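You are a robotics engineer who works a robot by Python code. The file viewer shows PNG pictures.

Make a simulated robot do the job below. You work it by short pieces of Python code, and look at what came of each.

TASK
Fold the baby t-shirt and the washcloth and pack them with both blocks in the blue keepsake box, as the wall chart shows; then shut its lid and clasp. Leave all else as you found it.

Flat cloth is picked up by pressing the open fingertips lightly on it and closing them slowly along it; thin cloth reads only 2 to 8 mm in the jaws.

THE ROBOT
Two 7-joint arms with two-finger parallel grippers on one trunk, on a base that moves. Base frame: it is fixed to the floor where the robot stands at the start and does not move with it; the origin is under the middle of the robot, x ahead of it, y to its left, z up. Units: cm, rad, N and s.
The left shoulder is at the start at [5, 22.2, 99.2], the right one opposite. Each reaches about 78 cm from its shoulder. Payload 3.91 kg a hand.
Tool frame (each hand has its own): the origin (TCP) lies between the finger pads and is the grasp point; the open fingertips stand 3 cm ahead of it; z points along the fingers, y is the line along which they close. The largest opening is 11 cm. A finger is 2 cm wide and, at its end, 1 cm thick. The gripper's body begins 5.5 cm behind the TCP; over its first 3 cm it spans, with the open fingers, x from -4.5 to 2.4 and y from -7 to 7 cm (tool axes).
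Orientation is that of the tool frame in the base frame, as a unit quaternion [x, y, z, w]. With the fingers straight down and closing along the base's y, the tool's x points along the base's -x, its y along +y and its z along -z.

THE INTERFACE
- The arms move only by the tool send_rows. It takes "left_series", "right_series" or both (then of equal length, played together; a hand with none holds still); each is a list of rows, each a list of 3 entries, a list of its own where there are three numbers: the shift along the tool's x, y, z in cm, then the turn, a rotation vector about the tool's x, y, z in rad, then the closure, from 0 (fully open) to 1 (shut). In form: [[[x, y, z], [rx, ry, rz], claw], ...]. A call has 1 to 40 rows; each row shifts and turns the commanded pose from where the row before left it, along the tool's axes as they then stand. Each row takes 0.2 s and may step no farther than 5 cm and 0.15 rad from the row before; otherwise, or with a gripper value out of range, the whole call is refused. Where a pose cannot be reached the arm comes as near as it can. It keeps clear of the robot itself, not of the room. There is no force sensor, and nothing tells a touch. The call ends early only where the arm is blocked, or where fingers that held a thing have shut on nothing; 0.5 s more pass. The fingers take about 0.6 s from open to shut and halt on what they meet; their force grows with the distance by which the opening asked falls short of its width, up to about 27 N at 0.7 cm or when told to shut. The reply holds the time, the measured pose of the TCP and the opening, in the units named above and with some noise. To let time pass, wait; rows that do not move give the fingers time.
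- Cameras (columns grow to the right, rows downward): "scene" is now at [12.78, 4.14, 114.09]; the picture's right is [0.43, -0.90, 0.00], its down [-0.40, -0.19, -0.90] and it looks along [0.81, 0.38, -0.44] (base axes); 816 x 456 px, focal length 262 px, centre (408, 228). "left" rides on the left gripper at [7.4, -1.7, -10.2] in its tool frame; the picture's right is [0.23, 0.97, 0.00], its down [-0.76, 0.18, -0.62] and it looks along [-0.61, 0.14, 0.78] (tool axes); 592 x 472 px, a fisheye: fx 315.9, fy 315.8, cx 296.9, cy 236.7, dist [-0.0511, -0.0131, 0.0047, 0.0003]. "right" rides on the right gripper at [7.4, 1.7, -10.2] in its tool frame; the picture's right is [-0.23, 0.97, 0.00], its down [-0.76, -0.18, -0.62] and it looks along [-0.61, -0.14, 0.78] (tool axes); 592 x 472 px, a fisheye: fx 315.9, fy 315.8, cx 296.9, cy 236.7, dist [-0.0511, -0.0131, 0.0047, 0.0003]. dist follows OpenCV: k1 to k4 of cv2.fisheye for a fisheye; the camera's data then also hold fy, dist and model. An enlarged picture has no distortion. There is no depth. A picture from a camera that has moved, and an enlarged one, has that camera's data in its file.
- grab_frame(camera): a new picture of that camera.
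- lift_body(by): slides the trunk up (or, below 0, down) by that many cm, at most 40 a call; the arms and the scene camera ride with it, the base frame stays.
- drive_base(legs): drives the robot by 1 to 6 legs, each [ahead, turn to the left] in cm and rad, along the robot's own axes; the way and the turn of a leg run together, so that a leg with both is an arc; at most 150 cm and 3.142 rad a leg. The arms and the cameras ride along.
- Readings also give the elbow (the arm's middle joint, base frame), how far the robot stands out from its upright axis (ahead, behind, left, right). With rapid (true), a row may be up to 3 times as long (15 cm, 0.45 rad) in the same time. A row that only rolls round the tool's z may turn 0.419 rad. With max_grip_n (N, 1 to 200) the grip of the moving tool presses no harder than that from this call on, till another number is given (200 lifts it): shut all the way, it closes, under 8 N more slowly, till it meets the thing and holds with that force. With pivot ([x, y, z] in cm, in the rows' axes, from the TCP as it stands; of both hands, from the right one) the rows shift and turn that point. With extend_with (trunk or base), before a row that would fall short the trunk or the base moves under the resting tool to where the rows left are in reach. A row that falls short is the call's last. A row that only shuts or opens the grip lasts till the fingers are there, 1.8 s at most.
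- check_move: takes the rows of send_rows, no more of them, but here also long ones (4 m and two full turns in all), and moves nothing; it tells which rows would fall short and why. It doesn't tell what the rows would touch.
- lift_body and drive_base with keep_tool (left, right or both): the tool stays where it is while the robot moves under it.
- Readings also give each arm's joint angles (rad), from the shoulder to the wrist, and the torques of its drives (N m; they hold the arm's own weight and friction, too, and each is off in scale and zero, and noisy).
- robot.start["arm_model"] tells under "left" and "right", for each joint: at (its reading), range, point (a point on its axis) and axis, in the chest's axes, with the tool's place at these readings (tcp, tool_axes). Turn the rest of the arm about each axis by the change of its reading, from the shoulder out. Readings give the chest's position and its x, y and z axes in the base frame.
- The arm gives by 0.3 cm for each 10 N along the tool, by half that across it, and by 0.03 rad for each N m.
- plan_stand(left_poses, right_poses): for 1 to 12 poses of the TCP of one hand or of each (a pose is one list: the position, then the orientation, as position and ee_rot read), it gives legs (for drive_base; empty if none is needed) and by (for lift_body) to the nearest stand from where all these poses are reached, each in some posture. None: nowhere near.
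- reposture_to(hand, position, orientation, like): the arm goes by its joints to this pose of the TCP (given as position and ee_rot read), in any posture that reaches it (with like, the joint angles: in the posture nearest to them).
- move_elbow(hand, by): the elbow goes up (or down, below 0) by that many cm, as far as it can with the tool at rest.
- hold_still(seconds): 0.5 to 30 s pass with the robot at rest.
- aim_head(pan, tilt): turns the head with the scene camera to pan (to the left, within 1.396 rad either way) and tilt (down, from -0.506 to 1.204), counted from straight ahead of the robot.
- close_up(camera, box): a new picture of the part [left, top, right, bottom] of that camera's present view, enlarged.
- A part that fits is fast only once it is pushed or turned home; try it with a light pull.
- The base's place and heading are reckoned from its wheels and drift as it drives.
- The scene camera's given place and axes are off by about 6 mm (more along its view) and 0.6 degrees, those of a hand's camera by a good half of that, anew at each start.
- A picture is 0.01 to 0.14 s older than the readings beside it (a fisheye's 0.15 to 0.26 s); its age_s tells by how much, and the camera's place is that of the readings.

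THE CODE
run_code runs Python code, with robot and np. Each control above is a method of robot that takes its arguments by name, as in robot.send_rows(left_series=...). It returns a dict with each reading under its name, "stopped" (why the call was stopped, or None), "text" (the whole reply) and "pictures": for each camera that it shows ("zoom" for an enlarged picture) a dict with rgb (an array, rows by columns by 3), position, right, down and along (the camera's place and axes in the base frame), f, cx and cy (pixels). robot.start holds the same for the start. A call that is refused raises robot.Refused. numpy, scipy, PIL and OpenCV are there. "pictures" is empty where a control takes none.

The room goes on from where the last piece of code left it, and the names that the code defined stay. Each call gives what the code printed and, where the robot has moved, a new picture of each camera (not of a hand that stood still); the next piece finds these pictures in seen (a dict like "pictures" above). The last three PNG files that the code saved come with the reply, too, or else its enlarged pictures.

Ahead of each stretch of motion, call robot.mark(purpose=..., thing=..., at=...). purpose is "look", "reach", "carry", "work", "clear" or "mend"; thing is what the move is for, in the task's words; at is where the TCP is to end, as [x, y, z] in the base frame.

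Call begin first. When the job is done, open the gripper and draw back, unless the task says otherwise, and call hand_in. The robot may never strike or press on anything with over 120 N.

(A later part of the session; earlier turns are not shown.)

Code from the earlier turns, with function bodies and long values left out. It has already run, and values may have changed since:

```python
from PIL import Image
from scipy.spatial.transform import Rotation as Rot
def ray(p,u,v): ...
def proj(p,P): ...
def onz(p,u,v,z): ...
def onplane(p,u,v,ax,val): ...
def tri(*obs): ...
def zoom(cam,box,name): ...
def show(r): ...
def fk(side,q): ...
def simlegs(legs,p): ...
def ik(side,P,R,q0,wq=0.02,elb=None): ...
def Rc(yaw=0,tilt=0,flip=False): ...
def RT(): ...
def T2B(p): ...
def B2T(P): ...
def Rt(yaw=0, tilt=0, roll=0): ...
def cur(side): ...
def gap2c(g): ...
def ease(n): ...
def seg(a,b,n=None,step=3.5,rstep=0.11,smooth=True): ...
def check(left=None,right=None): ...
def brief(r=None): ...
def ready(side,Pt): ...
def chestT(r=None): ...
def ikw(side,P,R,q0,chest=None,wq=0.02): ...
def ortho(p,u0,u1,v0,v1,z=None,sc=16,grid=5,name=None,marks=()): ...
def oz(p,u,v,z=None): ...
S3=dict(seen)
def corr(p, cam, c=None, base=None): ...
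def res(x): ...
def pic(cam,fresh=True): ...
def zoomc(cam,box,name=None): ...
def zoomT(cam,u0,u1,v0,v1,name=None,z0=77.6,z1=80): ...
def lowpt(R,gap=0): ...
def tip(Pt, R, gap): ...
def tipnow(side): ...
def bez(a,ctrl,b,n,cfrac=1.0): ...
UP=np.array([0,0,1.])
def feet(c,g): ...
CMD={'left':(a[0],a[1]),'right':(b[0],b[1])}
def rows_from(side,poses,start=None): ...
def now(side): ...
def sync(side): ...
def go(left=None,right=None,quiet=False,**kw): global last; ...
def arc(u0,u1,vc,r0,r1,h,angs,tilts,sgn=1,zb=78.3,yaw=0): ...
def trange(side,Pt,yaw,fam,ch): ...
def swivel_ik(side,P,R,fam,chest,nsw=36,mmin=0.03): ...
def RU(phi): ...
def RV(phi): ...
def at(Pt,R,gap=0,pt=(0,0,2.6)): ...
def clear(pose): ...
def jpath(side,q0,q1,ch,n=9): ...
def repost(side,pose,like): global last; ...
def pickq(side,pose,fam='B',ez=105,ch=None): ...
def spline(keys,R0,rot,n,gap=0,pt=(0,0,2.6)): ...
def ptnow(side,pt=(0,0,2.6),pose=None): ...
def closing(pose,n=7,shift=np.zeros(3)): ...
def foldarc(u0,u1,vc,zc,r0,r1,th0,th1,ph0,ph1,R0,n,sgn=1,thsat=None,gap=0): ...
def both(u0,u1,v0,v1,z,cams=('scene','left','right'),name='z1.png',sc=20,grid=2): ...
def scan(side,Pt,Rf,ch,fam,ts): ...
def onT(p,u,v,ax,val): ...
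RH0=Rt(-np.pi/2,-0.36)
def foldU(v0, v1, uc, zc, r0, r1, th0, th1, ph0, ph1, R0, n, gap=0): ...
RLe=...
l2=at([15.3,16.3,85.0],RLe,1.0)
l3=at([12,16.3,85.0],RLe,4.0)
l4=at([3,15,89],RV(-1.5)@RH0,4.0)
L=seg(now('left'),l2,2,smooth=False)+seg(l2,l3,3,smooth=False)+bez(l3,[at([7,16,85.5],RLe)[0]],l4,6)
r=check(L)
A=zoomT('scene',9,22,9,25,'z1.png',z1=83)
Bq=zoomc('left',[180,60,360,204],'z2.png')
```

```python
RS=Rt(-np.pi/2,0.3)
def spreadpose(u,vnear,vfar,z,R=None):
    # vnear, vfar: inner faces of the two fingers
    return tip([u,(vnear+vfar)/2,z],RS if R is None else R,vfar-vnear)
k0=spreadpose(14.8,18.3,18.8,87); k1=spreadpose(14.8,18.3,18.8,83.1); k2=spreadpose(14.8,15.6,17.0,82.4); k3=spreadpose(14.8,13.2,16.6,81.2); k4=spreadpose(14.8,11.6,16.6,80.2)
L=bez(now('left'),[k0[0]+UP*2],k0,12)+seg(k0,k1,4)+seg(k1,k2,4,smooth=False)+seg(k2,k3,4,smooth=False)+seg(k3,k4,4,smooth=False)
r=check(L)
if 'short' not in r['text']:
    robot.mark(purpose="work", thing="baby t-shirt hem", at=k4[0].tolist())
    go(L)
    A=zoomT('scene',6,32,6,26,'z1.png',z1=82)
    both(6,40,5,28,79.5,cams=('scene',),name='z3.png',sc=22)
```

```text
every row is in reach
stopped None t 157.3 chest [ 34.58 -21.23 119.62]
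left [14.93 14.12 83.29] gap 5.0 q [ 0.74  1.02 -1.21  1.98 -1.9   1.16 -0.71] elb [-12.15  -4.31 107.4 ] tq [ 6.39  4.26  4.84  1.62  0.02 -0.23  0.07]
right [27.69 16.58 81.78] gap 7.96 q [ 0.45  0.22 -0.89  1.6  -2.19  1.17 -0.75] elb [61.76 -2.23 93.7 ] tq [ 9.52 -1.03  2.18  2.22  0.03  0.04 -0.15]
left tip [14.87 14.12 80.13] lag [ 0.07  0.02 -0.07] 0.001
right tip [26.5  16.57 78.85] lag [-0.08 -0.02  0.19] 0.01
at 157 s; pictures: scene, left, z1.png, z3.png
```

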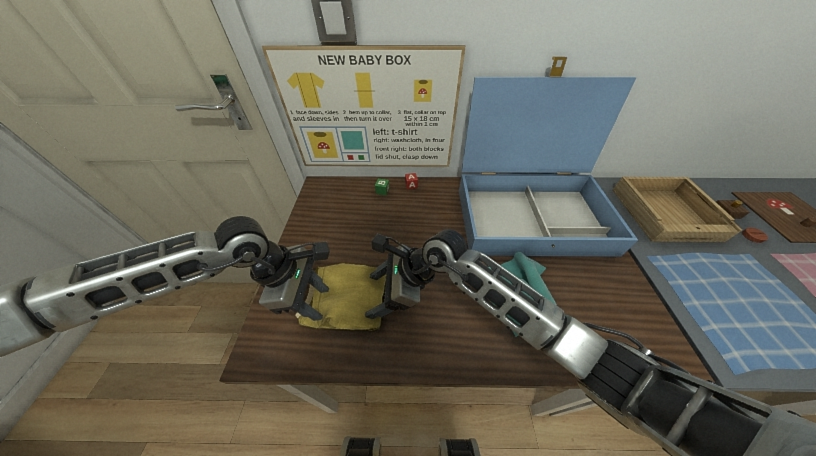

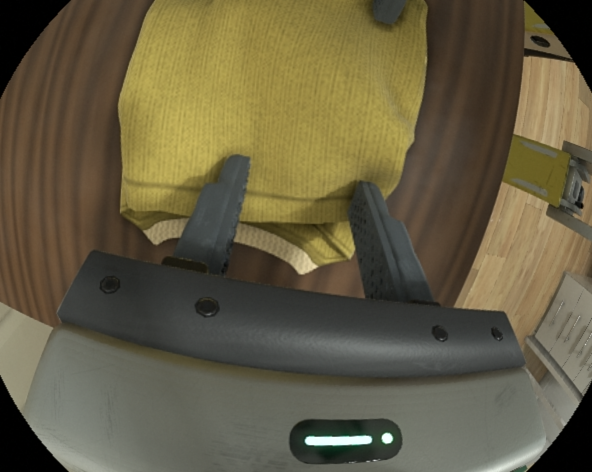

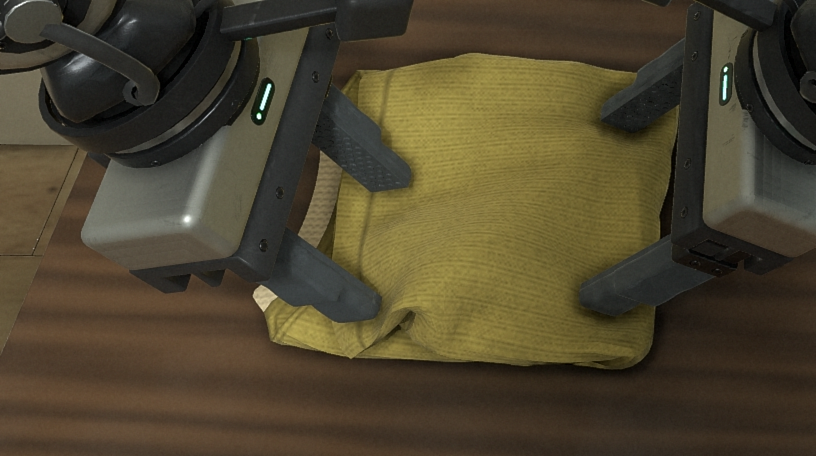

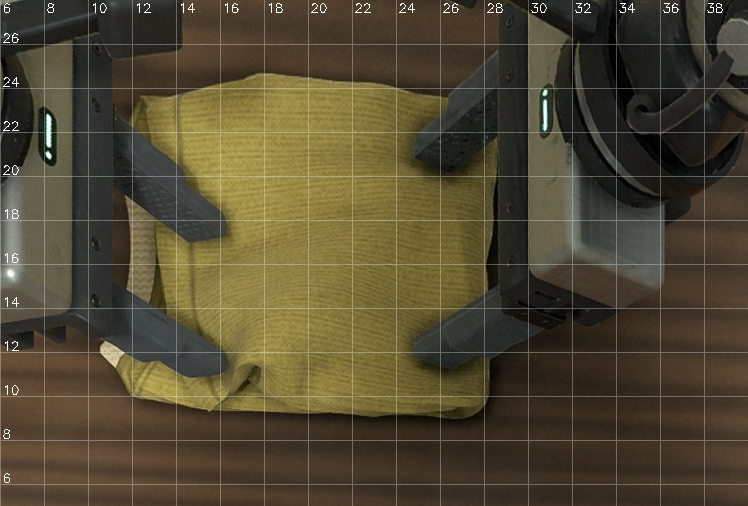

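```python
k5=spreadpose(14.8,11.2,16.8,79.15); k6=spreadpose(15.8,11.4,19,82.2); k7=spreadpose(17.2,11.4,21,82.2); k8=spreadpose(17.2,11.2,21.2,79.2); k9=at([6,15,89],Rt(-np.pi/2,0.9),8)
L=seg(now('left'),k5,3)+[k5]+seg(k5,k6,3)+seg(k6,k7,2)+seg(k7,k8,4)+[k8]+bez(k8,[k8[0]+UP*6],k9,8)
r=check(L)
if 'short' not in r['text']:
    robot.mark(purpose="work", thing="baby t-shirt hem", at=k8[0].tolist())
    go(L[:-8]); robot.mark(purpose="clear", thing="baby t-shirt hem", at=k9[0].tolist()); go(L[-8:])
    A=zoomT('scene',6,32,6,26,'z1.png',z1=82); Bq=zoomc('left',[140,0,440,240],'z2.png')
    both(6,40,5,28,79.5,cams=('scene','left'),name='z3.png',sc=22)
```

```text
every row is in reach
stopped None t 160.3 chest [ 34.58 -21.24 119.62]
left [17.31 16.21 82.37] gap 9.9 q [ 0.76  0.91 -1.22  1.89 -1.93  1.19 -0.7 ] elb [ -9.99  -2.11 105.7 ] tq [ 6.93  2.89  4.16  1.01 -0.04 -0.13  0.02]
right [27.69 16.57 81.78] gap 7.96 q [ 0.45  0.22 -0.89  1.6  -2.19  1.17 -0.75] elb [61.76 -2.23 93.7 ] tq [ 9.44 -0.84  2.11  2.25  0.02  0.05 -0.18]
left tip [17.24 16.21 79.21] lag [0.04 0.01 0.01] 0.002
right tip [26.5  16.56 78.85] lag [-0.07 -0.03  0.19] 0.01
stopped None t 162.4 chest [ 34.58 -21.22 119.62]
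left [ 3.93 15.04 90.56] gap 7.99 q [ 0.49  1.34 -0.89  1.65 -0.83  1.14 -1.71] elb [-16.33 -11.31 113.  ] tq [5.97 7.71 5.15 0.1  0.53 0.25 0.07]
right [27.69 16.58 81.77] gap 7.96 q [ 0.45  0.22 -0.89  1.6  -2.19  1.17 -0.75] elb [61.76 -2.23 93.7 ] tq [ 9.94 -0.96  2.02  2.3   0.    0.1  -0.12]
left tip [ 5.67 15.05 87.92] lag [-0.03  0.04 -0.06] 0.005
right tip [26.5  16.57 78.84] lag [-0.08 -0.02  0.18] 0.01
at 162 s; pictures: scene, left, z1.png, z2.png, z3.png
```

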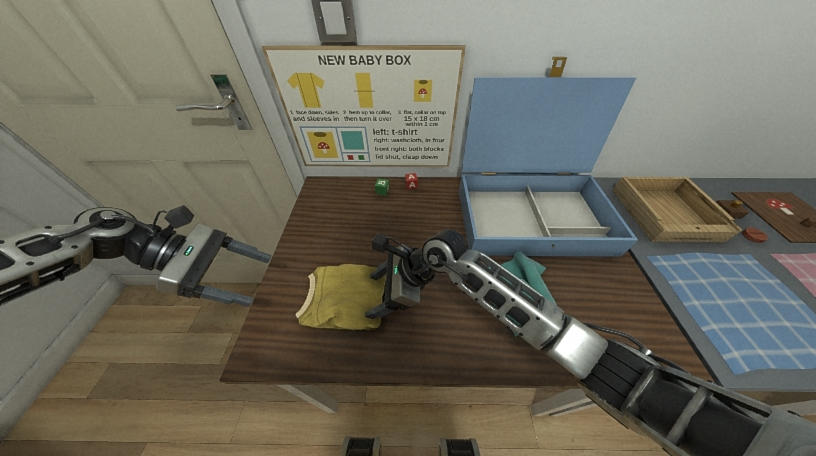

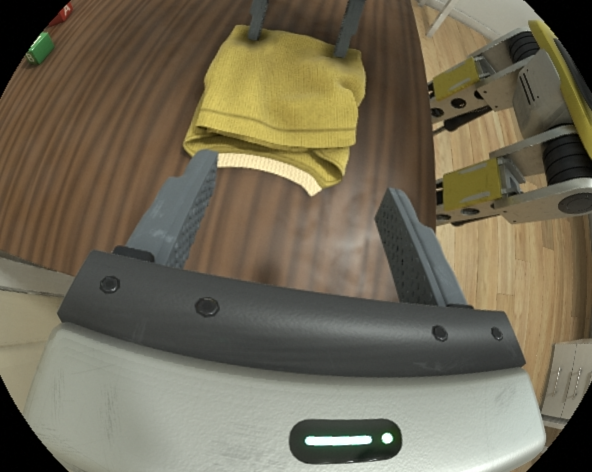

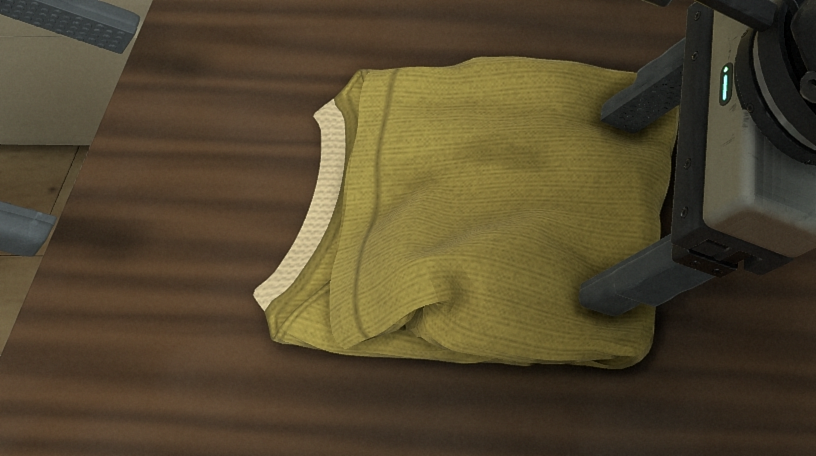

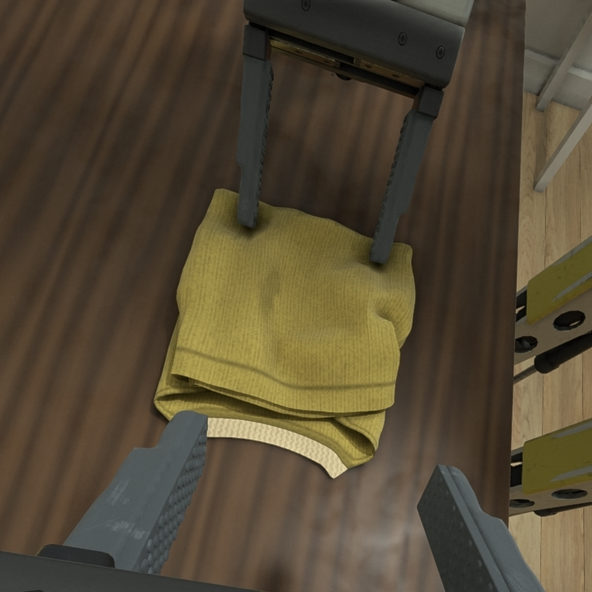

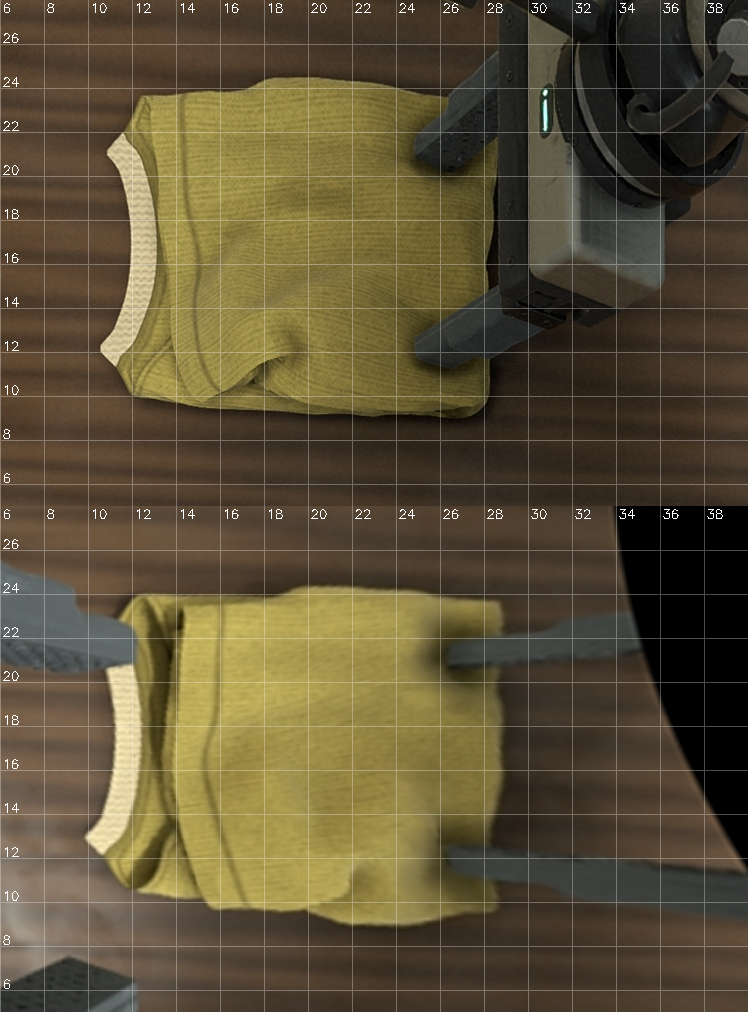

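```python
RC0=RV(0.1)@Rt(0,0)
hc=at([26.9,16.6,83.5],RC0,3.6); print(RT().T@RC0)
P0=now('right'); up=(P0[0]+UP*2.2,P0[1],P0[2])
Rr=seg(P0,up,2)+bez(up,[up[0]+UP*3],hc,16)
r=check(None,Rr)
if 'short' not in r['text']:
    robot.mark(purpose="reach", thing="baby t-shirt crease", at=hc[0].tolist())
    go(None,Rr)
    A=zoomT('scene',6,32,6,26,'z1.png',z1=82); Bq=zoomc('left',[140,0,440,240],'z2.png')
    both(6,40,5,28,79.0,cams=('scene','right'),name='z3.png',sc=22)
```

```text
[[ 0.   1.  -0.1]
 [ 1.  -0.  -0. ]
 [-0.  -0.1 -1. ]]
every row is in reach
stopped None t 166.3 chest [ 34.57 -21.19 119.63]
left [ 3.96 15.06 90.57] gap 7.99 q [ 0.49  1.34 -0.89  1.65 -0.83  1.14 -1.71] elb [-16.33 -11.31 113.  ] tq [ 5.2   7.84  5.12 -0.19  0.58  0.14  0.02]
right [27.07 16.51 86.1 ] gap 3.56 q [ 0.81  0.01 -1.17  1.51 -2.35  1.71  1.24] elb [55.3  5.9 99.6] tq [13.61 -3.38  5.33  2.85 -0.04  0.02 -0.17]
left tip [ 5.69 15.07 87.93] lag [-0.    0.06 -0.05] 0.005
right tip [26.76 16.51 83.12] lag [-0.09 -0.09  0.01] 0.003
at 166 s; pictures: scene, right, z1.png, z2.png, z3.png
```

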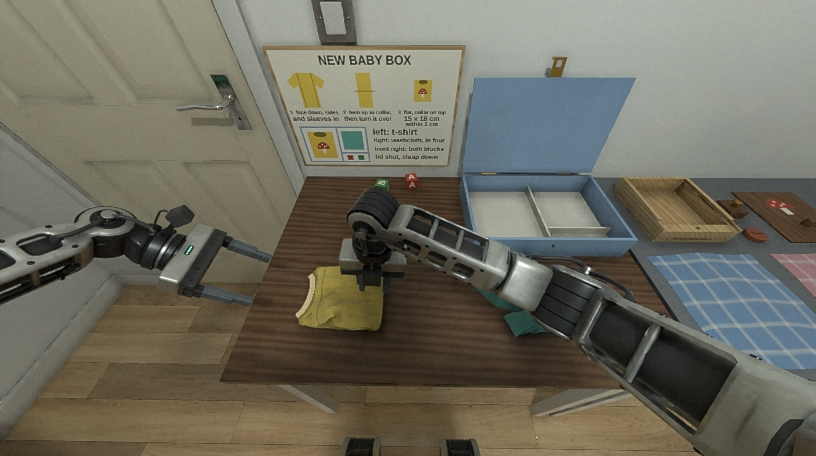

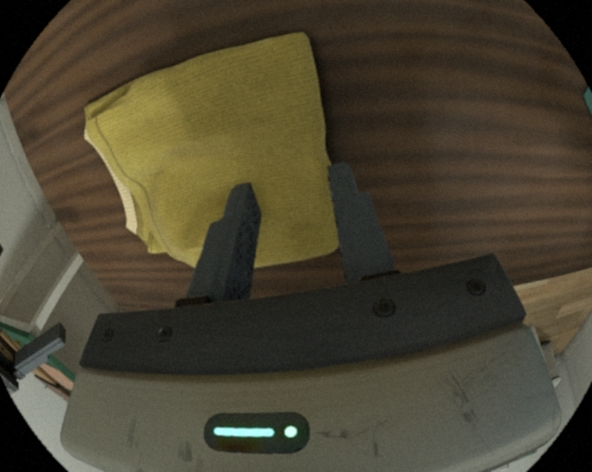

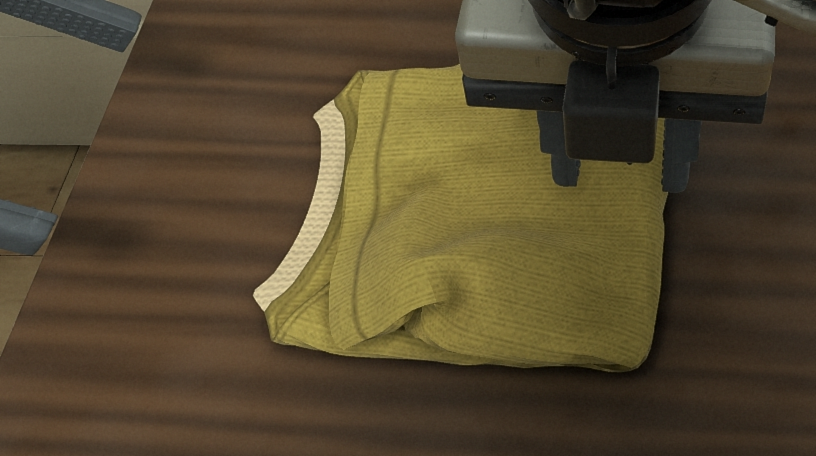

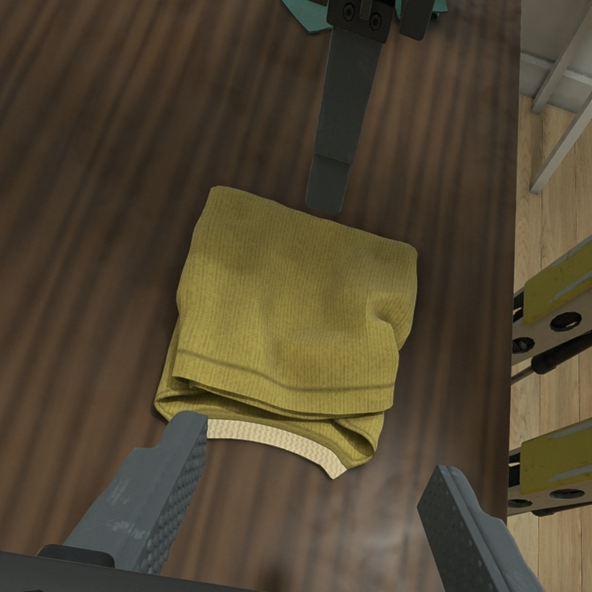

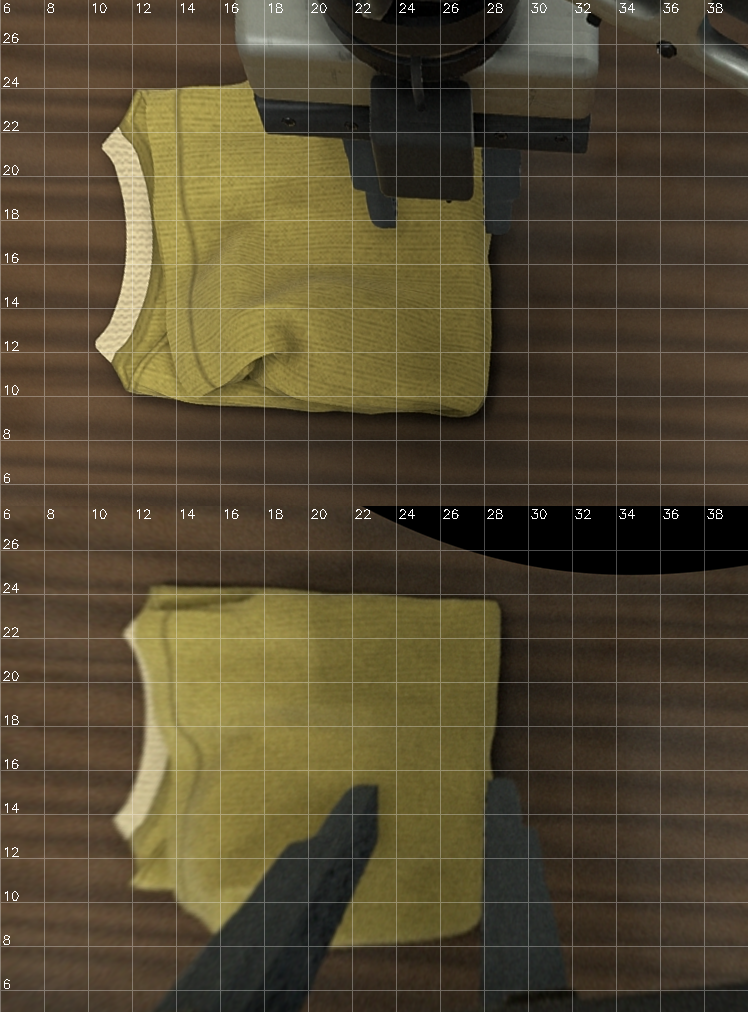

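```python
zl=zoomT('scene',44,92,48,62,'z1.png',z0=84,z1=114)
print(onT(S3['scene'],478,50,0,49.0),onT(pic('scene'),474,78,0,49.05),onT(pic('scene'),635,78,0,86.4))
RC0=RV(0.07)@Rt(0,0)
gc=at([26.75,16.6,77.85],RC0,3.7,pt=(0,0,3))
def RZ(a): return Rot.from_euler('z',a).as_matrix()
RB_=lambda t: RU(t)@RZ(np.pi/2)@Rt(0,0)
print(RT().T@RB_(0.4))
TP=(0,0,3)
path=[gc,at([24.9,16.6,78.3],RC0,0,TP),at([22,16.8,87],RV(-.1)@Rt(0,0),0,TP),at([17,17,97],RV(0.1)@Rt(0,0),0,TP),at([28,22,104],RZ(.5)@Rt(0,0),0,TP),at([48,36,104],RZ(-.4)@RB_(0.25),0,TP),at([59.5,48.5,102],RB_(0.45),0,TP),at([59.5,48,95],RB_(0.45),0,TP),at([59.5,40,89],RB_(0.6),0,TP),at([59.5,34.5,82.5],RB_(0.7),0,TP)]
r=check(None,path)
```

```text
[ 49.    54.97 108.88] [ 49.05  58.12 108.15] [ 86.4   57.53 108.25]
[[-1.    0.    0.  ]
 [ 0.    0.92  0.39]
 [ 0.    0.39 -0.92]]
every row is in reach
at 166 s; pictures: scene, z1.png
```

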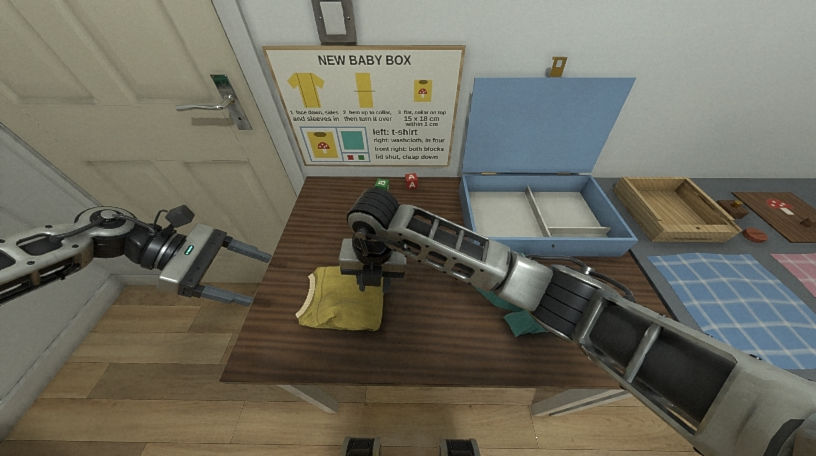

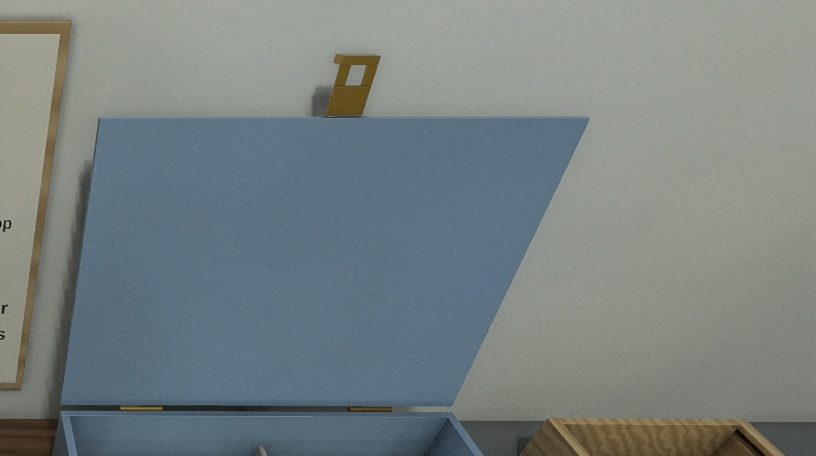

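```python
gc=at([26.8,16.5,77.85],RC0,3.7,pt=TP)
robot.mark(purpose="reach", thing="baby t-shirt crease", at=gc[0].tolist())
go(None,seg(now('right'),gc,6))
if 0.1<cur('right')[0][2]-CMD['right'][0][2]<1.0:
    robot.mark(purpose="work", thing="baby t-shirt crease", at=gc[0].tolist())
    go(None,closing(now('right'),9,shift=RT()@np.array([-1.4,0,0.05])))
    A=zoomT('scene',6,32,6,26,'z1.png',z1=82); Bq=zoomc('left',[200,0,380,160],'z2.png'); Cq=zoomc('right',[180,60,400,280],'z3.png')
```

```text
stopped None t 167.9 chest [ 34.62 -21.29 119.66]
left [ 3.99 14.99 90.61] gap 7.99 q [ 0.49  1.34 -0.89  1.65 -0.83  1.14 -1.71] elb [-16.33 -11.31 113.  ] tq [ 4.95  7.68  5.5  -0.11  0.6   0.13  0.  ]
right [26.9  16.46 81.44] gap 3.53 q [ 0.77  0.   -1.23  1.4  -2.4   1.6   1.2 ] elb [54.86  4.91 98.7 ] tq [ 8.49 -1.56  1.68  0.5  -0.13 -0.59 -0.15]
left tip [ 5.73 15.   87.97] lag [ 0.03 -0.01 -0.01] 0.005
right tip [26.65 16.47 78.45] lag [-0.11 -0.04  0.6 ] 0.014
stopped None t 170.0 chest [ 34.62 -21.28 119.63]
left [ 3.99 14.99 90.6 ] gap 7.99 q [ 0.49  1.34 -0.89  1.65 -0.83  1.14 -1.71] elb [-16.33 -11.31 113.  ] tq [5.65 8.09 5.46 0.02 0.62 0.18 0.06]
right [25.44 16.45 81.54] gap 0.43 q [ 0.78 -0.05 -1.23  1.35 -2.4   1.6   1.21] elb [53.39  5.17 99.  ] tq [ 7.87 -2.2   0.71 -0.12  0.23 -0.57 -0.16]
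left tip [ 5.73 15.   87.96] lag [ 0.03 -0.01 -0.02] 0.005
right tip [25.21 16.45 78.55] lag [-0.17 -0.05  0.65] 0.01
at 170 s; pictures: scene, right, z1.png, z2.png, z3.png
```

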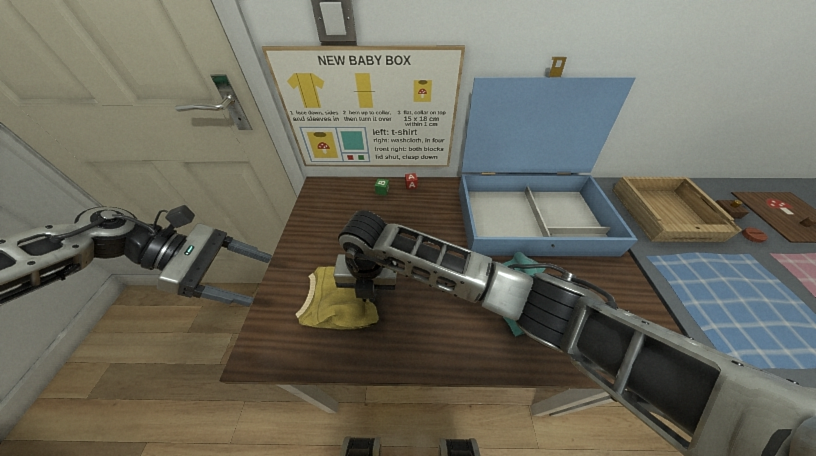

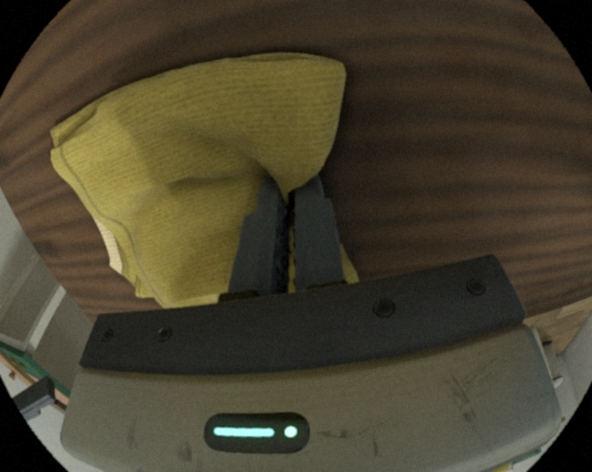

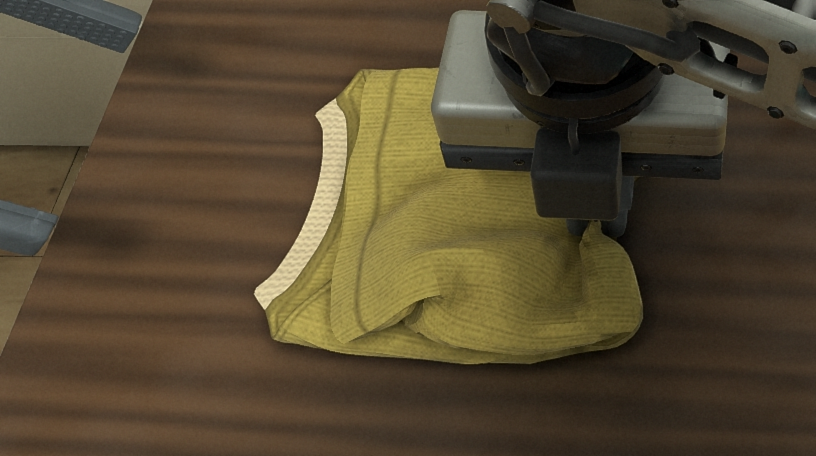

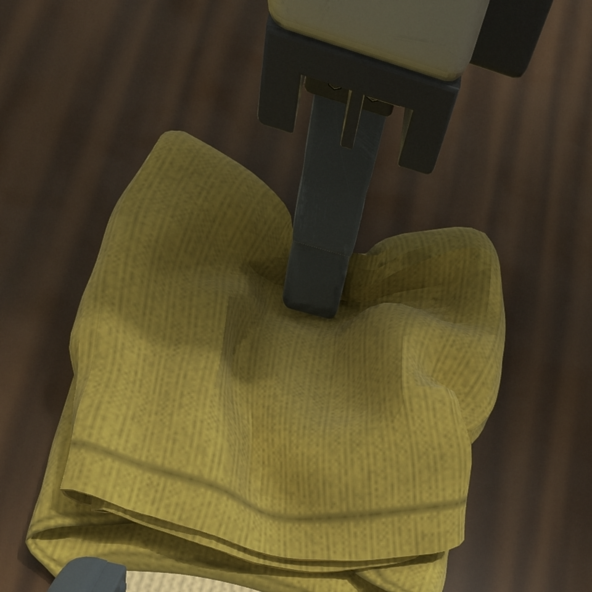

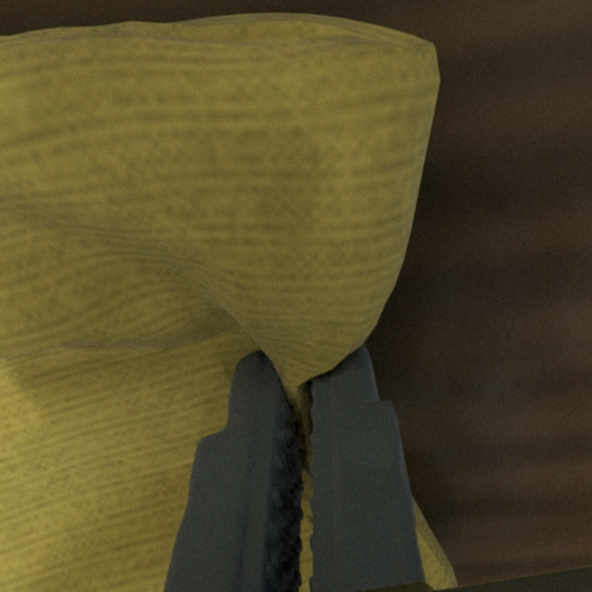

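```python
p0=ptnow('right',TP); R0_=CMD['right'][1]
k1=at([19.5,16.8,98],RV(0.1)@Rt(0,0),0,TP)
Rr=bez(now('right'),[at([24.5,16.5,85],R0_,0,TP)[0],at([19.5,16.8,90],R0_,0,TP)[0]],k1,14)
r=check(None,Rr)
if 'short' not in r['text']:
    robot.mark(purpose="carry", thing="baby t-shirt", at=k1[0].tolist())
    go(None,Rr)
    A=zoomT('scene',8,32,6,26,'z1.png',z1=100)
```

```text
every row is in reach
stopped None t 173.3 chest [ 34.57 -21.19 119.49]
left [ 3.95 15.05 90.58] gap 7.99 q [ 0.49  1.35 -0.89  1.66 -0.83  1.14 -1.7 ] elb [-16.33 -11.31 112.9 ] tq [5.63 8.23 5.16 0.07 0.63 0.14 0.03]
right [ 19.71  16.68 101.02] gap 0.4 q [ 1.34 -0.19 -1.3   1.35 -1.86  1.72  1.47] elb [ 49.27  12.07 113.4 ] tq [16.63 -1.92  7.39  0.23  0.09  0.03 -0.17]
left tip [ 5.69 15.06 87.94] lag [-0.01  0.05 -0.04] 0.005
right tip [19.42 16.67 98.03] lag [-0.09 -0.12  0.03] 0.007
at 173 s; pictures: scene, right, z1.png
```

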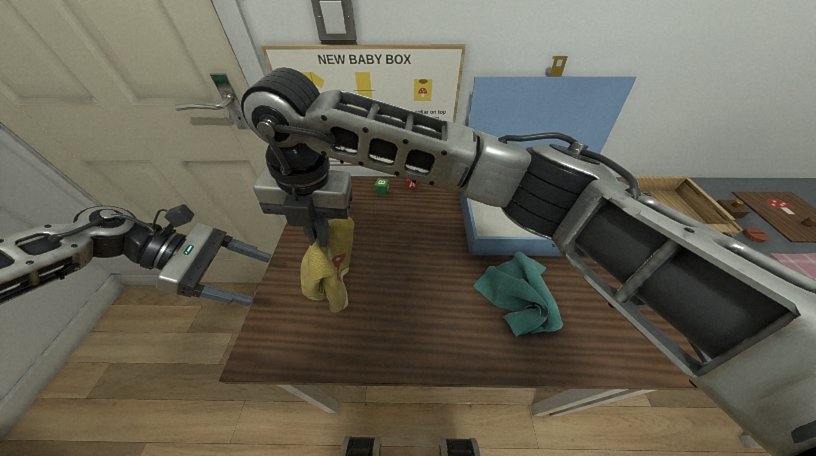

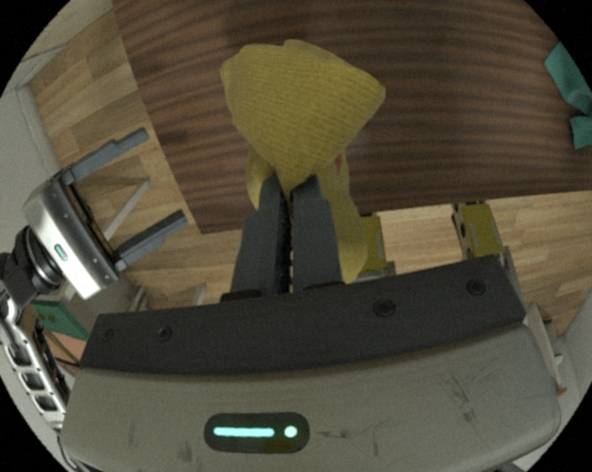

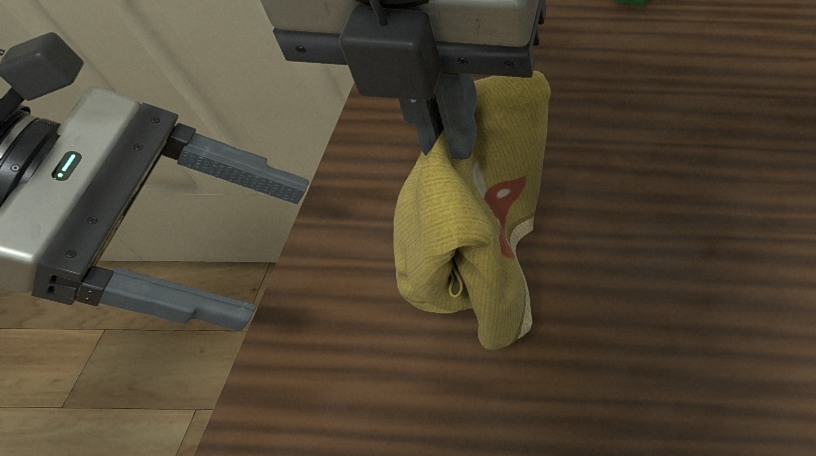

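```python
pl=pic('left'); Image.fromarray(pl['rgb']).resize((888,708),Image.BICUBIC).save('z2.png')
for uv in [(528,334),(534,219)]:
    print([onT(A,*uv,1,v) for v in ((11.5,12.5) if uv[1]>300 else (21,22))])
```

```text
[array([22.13, 11.5 , 84.36]), array([21.55, 12.5 , 82.12])]
[array([20.77, 21.  , 83.13]), array([20.33, 22.  , 81.55])]
at 174 s; pictures: z2.png
```

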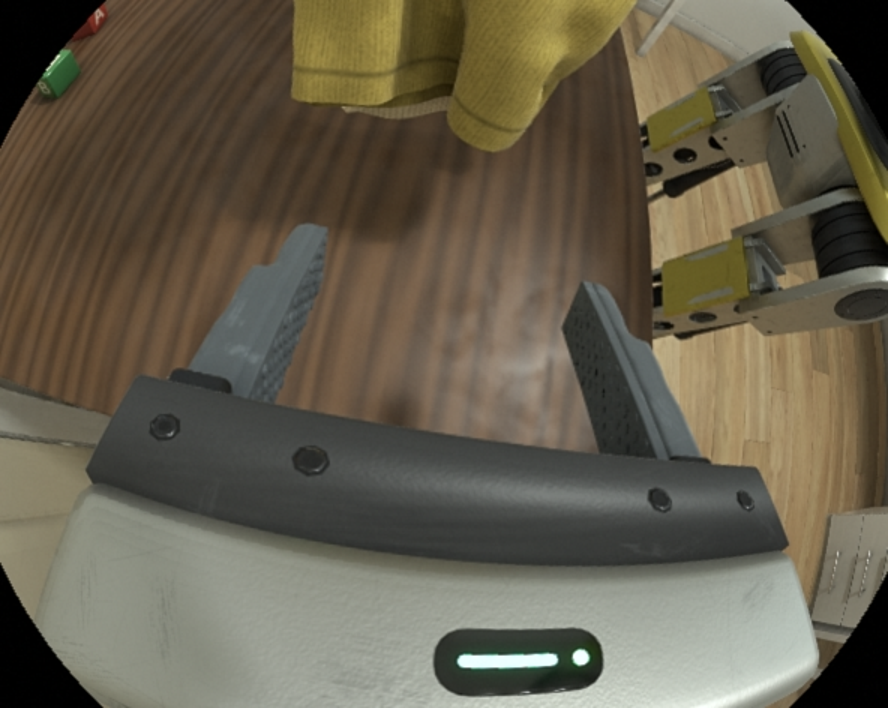

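```python
X,e=tri((A,534,219),(pl,341/1.5,107/1.5)); print('far collar tip',B2T(X),e)
for uv in [(293,100),(448,112),(497,150),(452,90)]:
    print(uv,[onT(pl,uv[0]/1.5,uv[1]/1.5,0,u) for u in (15,17,19)])
for uv in [(440,313),(400,290),(491,245),(545,73),(490,349)]:
    print(uv,[onT(A,*uv,1,v) for v in ((9.5,11,13) if uv[1]>100 else (22,23.5))])
```

```text
far collar tip [20.05 22.27 80.7 ] [0.24, 0.24]
(293, 100) [array([15.  , 22.95, 86.35]), array([17.  , 23.82, 84.11]), array([19.  , 24.7 , 81.88])]
(448, 112) [array([15.  , 16.  , 87.09]), array([17.  , 15.9 , 84.96]), array([19.  , 15.8 , 82.83])]
(497, 150) [array([15.  , 13.36, 85.26]), array([17.  , 12.88, 82.87]), array([19.  , 12.4 , 80.48])]
(452, 90) [array([15.  , 16.1 , 88.51]), array([17.  , 16.01, 86.59]), array([19.  , 15.92, 84.66])]
(440, 313) [array([18.82,  9.5 , 91.49]), array([17.6 , 11.  , 88.35]), array([15.98, 13.  , 84.16])]
(400, 290) [array([17.41,  9.5 , 94.21]), array([16.08, 11.  , 91.28]), array([14.31, 13.  , 87.37])]
(491, 245) [array([23.35,  9.5 , 98.95]), array([22.48, 11.  , 96.39]), array([21.33, 13.  , 92.98])]
(545, 73) [array([23.91, 22.  , 97.89]), array([23.42, 23.5 , 96.29])]
(490, 349) [array([20.56,  9.5 , 86.64]), array([19.48, 11.  , 83.12]), array([18.04, 13.  , 78.42])]
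at 174 s; pictures: none, as the robot has not moved
```

```python
def through(keys,n):
    # keys: poses; smooth path through them
    from scipy.interpolate import CubicSpline, PchipInterpolator
    from scipy.spatial.transform import RotationSpline
    P=np.array([k[0] for k in keys]); Rs_=Rot.from_matrix([k[1] for k in keys]); c=np.array([k[2] for k in keys])
    d=np.maximum(np.linalg.norm(np.diff(P,axis=0),axis=1),1e-3)+12*np.array([(Rs_[i].inv()*Rs_[i+1]).magnitude() for i in range(len(keys)-1)])
    s=np.r_[0,np.cumsum(d)]; s/=s[-1]; f=PchipInterpolator(s,P); g=RotationSpline(s,Rs_); t=ease(n)
    return [(p,R,float(np.clip(cc,0,1))) for p,R,cc in zip(f(t),g(t).as_matrix(),np.interp(t,s,c))]
keys=[now('right'),at([27,21,103],RZ(.35)@Rt(0,0),0,TP),at([46,35,104],RZ(-.5)@RB_(0.2),0,TP),at([58.5,46.3,103],RB_(0.38),0,TP),at([59.5,47.3,97.2],RB_(0.38),0,TP)]
Rr=through(keys,30)
rw=rows_from('right',Rr); print(max(np.linalg.norm(x[0]) for x in rw),max(np.linalg.norm(x[1]) for x in rw))
r=check(None,Rr)
if 'short' not in r['text']:
    robot.mark(purpose="carry", thing="baby t-shirt", at=Rr[-1][0].tolist())
    go(None,Rr)
    A=zoomT('scene',46,74,26,54,'z1.png',z1=98)
```

```text
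2.4904193334715403 0.0894587633681223
every row is in reach
stopped None t 180.5 chest [ 34.57 -21.19 119.6 ]
left [ 3.95 15.05 90.57] gap 7.99 q [ 0.52  1.35 -0.92  1.65 -0.83  1.13 -1.71] elb [-16.34 -11.21 113.1 ] tq [ 5.66  7.79  5.24 -0.21  0.6   0.18  0.02]
right [59.31 46.24 99.82] gap 0.4 q [ 1.48  0.45 -1.44  0.81 -1.83  1.22 -1.19] elb [ 67.73  11.48 117.4 ] tq [21.85  0.04  5.8  -0.4  -0.14 -0.49 -0.17]
left tip [ 5.69 15.06 87.93] lag [-0.01  0.05 -0.05] 0.005
right tip [59.29 47.37 97.04] lag [-0.19  0.06 -0.17] 0.007
at 181 s; pictures: scene, right, z1.png
```

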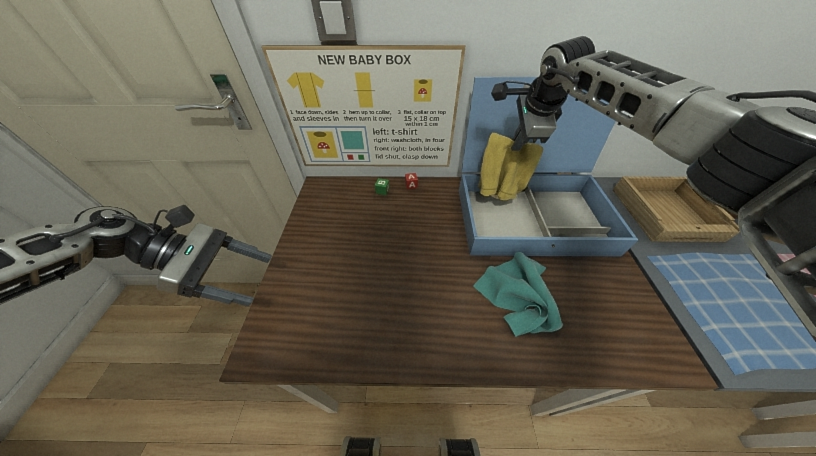

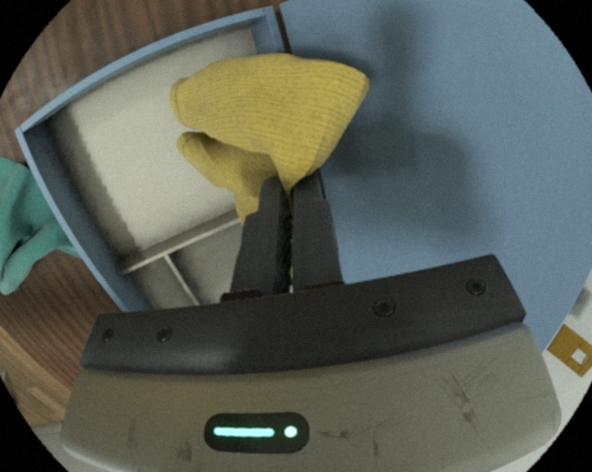

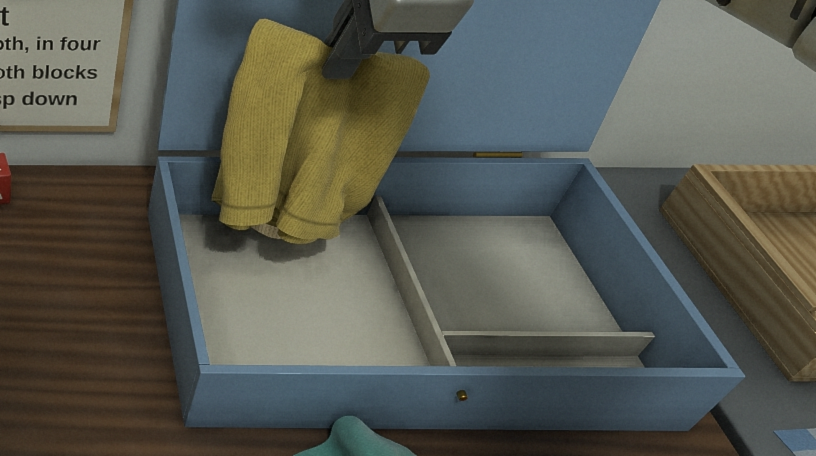

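```python
uu=59.7
keys=[now('right'),at([uu,48.6,96.0],RB_(0.42),0,TP),at([uu,47,93.9],RB_(0.47),0,TP),at([uu,43.5,91],RB_(0.55),0,TP),at([uu,39.5,87.3],RB_(0.63),0,TP),at([uu,36,84.3],RB_(0.68),0,TP),at([uu,34.6,82.8],RB_(0.7),0,TP)]
Rr=through(keys,22)
r=check(None,Rr)
if 'short' not in r['text']:
    robot.mark(purpose="carry", thing="baby t-shirt", at=Rr[-1][0].tolist())
    go(None,Rr)
    A=zoomT('scene',46,74,26,54,'z1.png',z1=88)
```

```text
every row is in reach
stopped None t 187.1 chest [ 34.58 -21.2  119.6 ]
left [ 3.95 15.04 90.57] gap 7.99 q [ 0.52  1.35 -0.92  1.65 -0.83  1.13 -1.71] elb [-16.34 -11.21 113.1 ] tq [5.63 7.88 5.15 0.07 0.62 0.16 0.01]
right [59.6  32.65 85.02] gap 0.4 q [ 1.06  0.9  -1.55  1.69 -2.64  0.86 -0.35] elb [ 78.79   1.4  109.8 ] tq [14.7   1.5   7.48  0.23 -0.41 -0.35 -0.14]
left tip [ 5.69 15.05 87.93] lag [-0.01  0.04 -0.05] 0.005
right tip [59.59 34.58 82.72] lag [-0.1  -0.02 -0.07] 0.004
at 187 s; pictures: scene, right, z1.png
```

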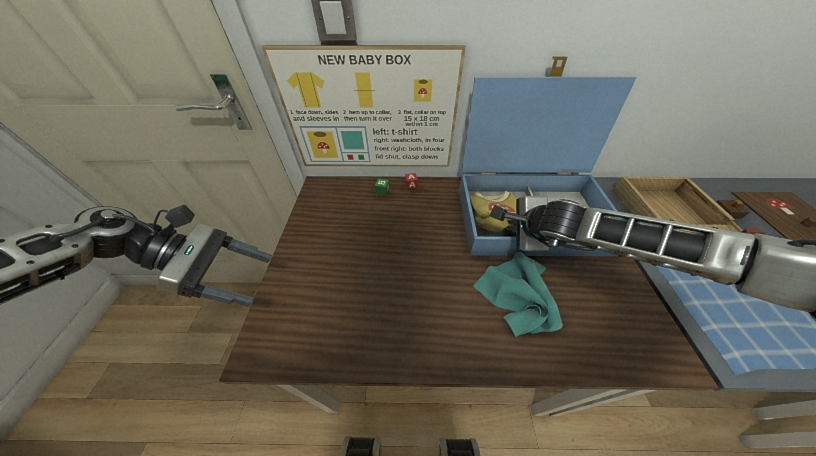

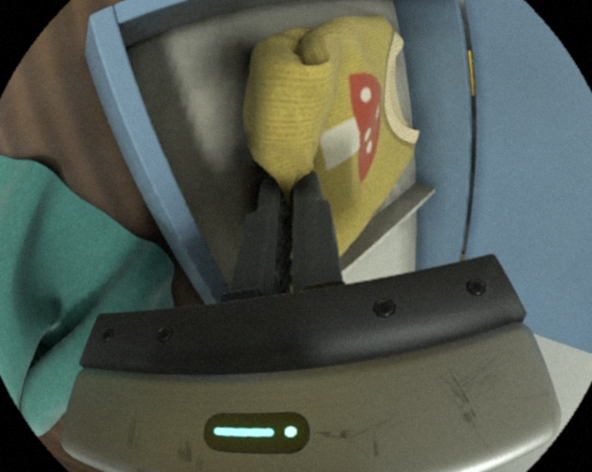

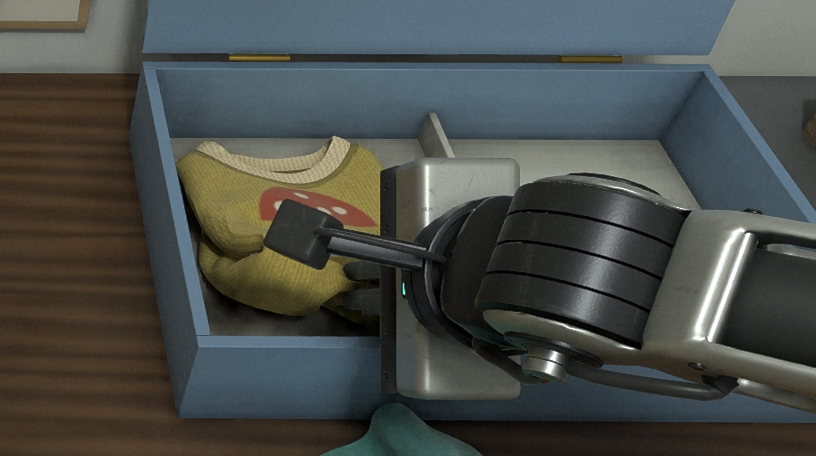

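```python
Bq=zoomc('right',[220,0,450,260],'z2.png')
ortho(A,46,74,26,54,z=79.8,sc=24,grid=2,name='z3.png')
```

```text
at 187 s; pictures: z2.png, z3.png
```

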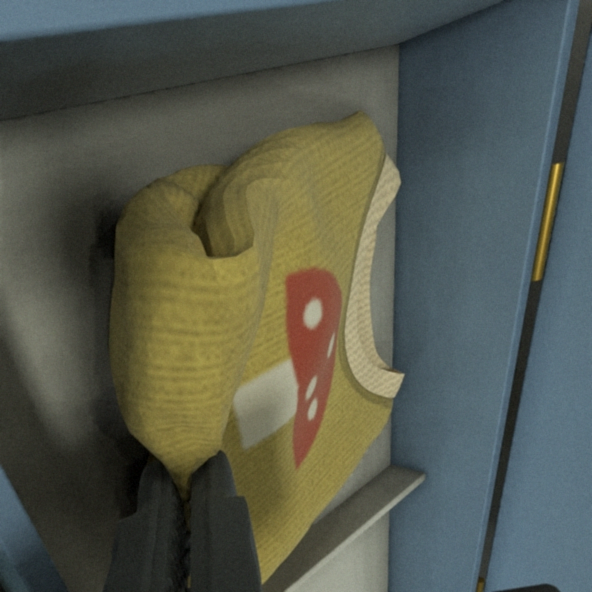

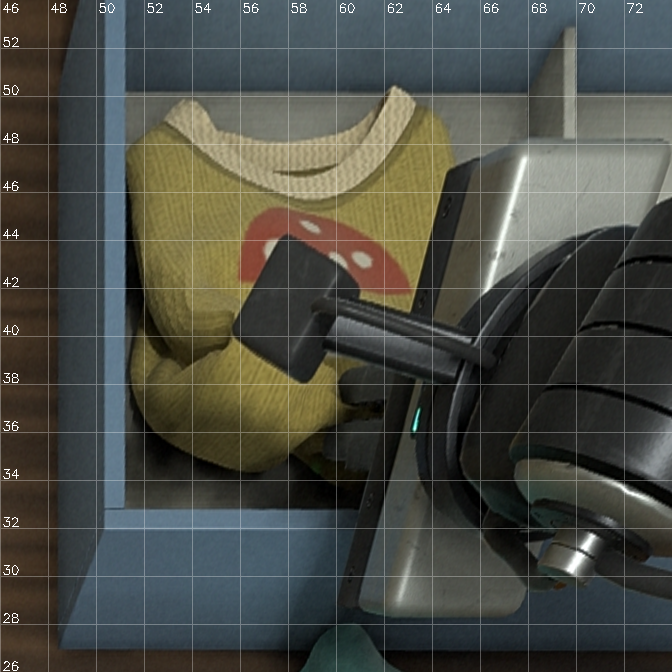

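```python
k1=at([60.3,34.4,82.5],RB_(0.7),0,TP); k2=at([60.3,34.6,83.0],RB_(0.68),1.8,TP); k3=at([60.3,31.5,86.8],RB_(0.62),2.0,TP); k4=at([60.5,30,92],RB_(0.4),3,TP)
Rr=seg(now('right'),k1,2)+seg(k1,k2,3,smooth=False)+[k2]+through([k2,k3,k4],7)
r=check(None,Rr)
if 'short' not in r['text']:
    robot.mark(purpose="clear", thing="baby t-shirt", at=Rr[-1][0].tolist())
    go(None,Rr)
    A=zoomT('scene',46,74,26,54,'z1.png',z1=88); Bq=zoomc('right',[260,40,520,300],'z2.png')
    ortho(A,46,74,26,54,z=80,sc=24,grid=2,name='z3.png')
```

```text
every row is in reach
stopped None t 190.3 chest [ 34.58 -21.2  119.65]
left [ 3.95 15.05 90.56] gap 7.99 q [ 0.52  1.35 -0.92  1.65 -0.83  1.13 -1.71] elb [-16.34 -11.21 113.1 ] tq [5.58 8.53 5.22 0.06 0.63 0.15 0.  ]
right [60.37 28.9  94.68] gap 2.99 q [ 1.32  1.   -1.5   1.85 -2.05  1.21 -0.65] elb [ 80.77   1.12 115.4 ] tq [13.88  0.89  7.89  0.05 -0.34 -0.37 -0.13]
left tip [ 5.69 15.06 87.92] lag [-0.01  0.05 -0.06] 0.005
right tip [60.36 30.07 91.92] lag [-0.13  0.06 -0.08] 0.006
at 190 s; pictures: scene, right, z1.png, z2.png, z3.png
```

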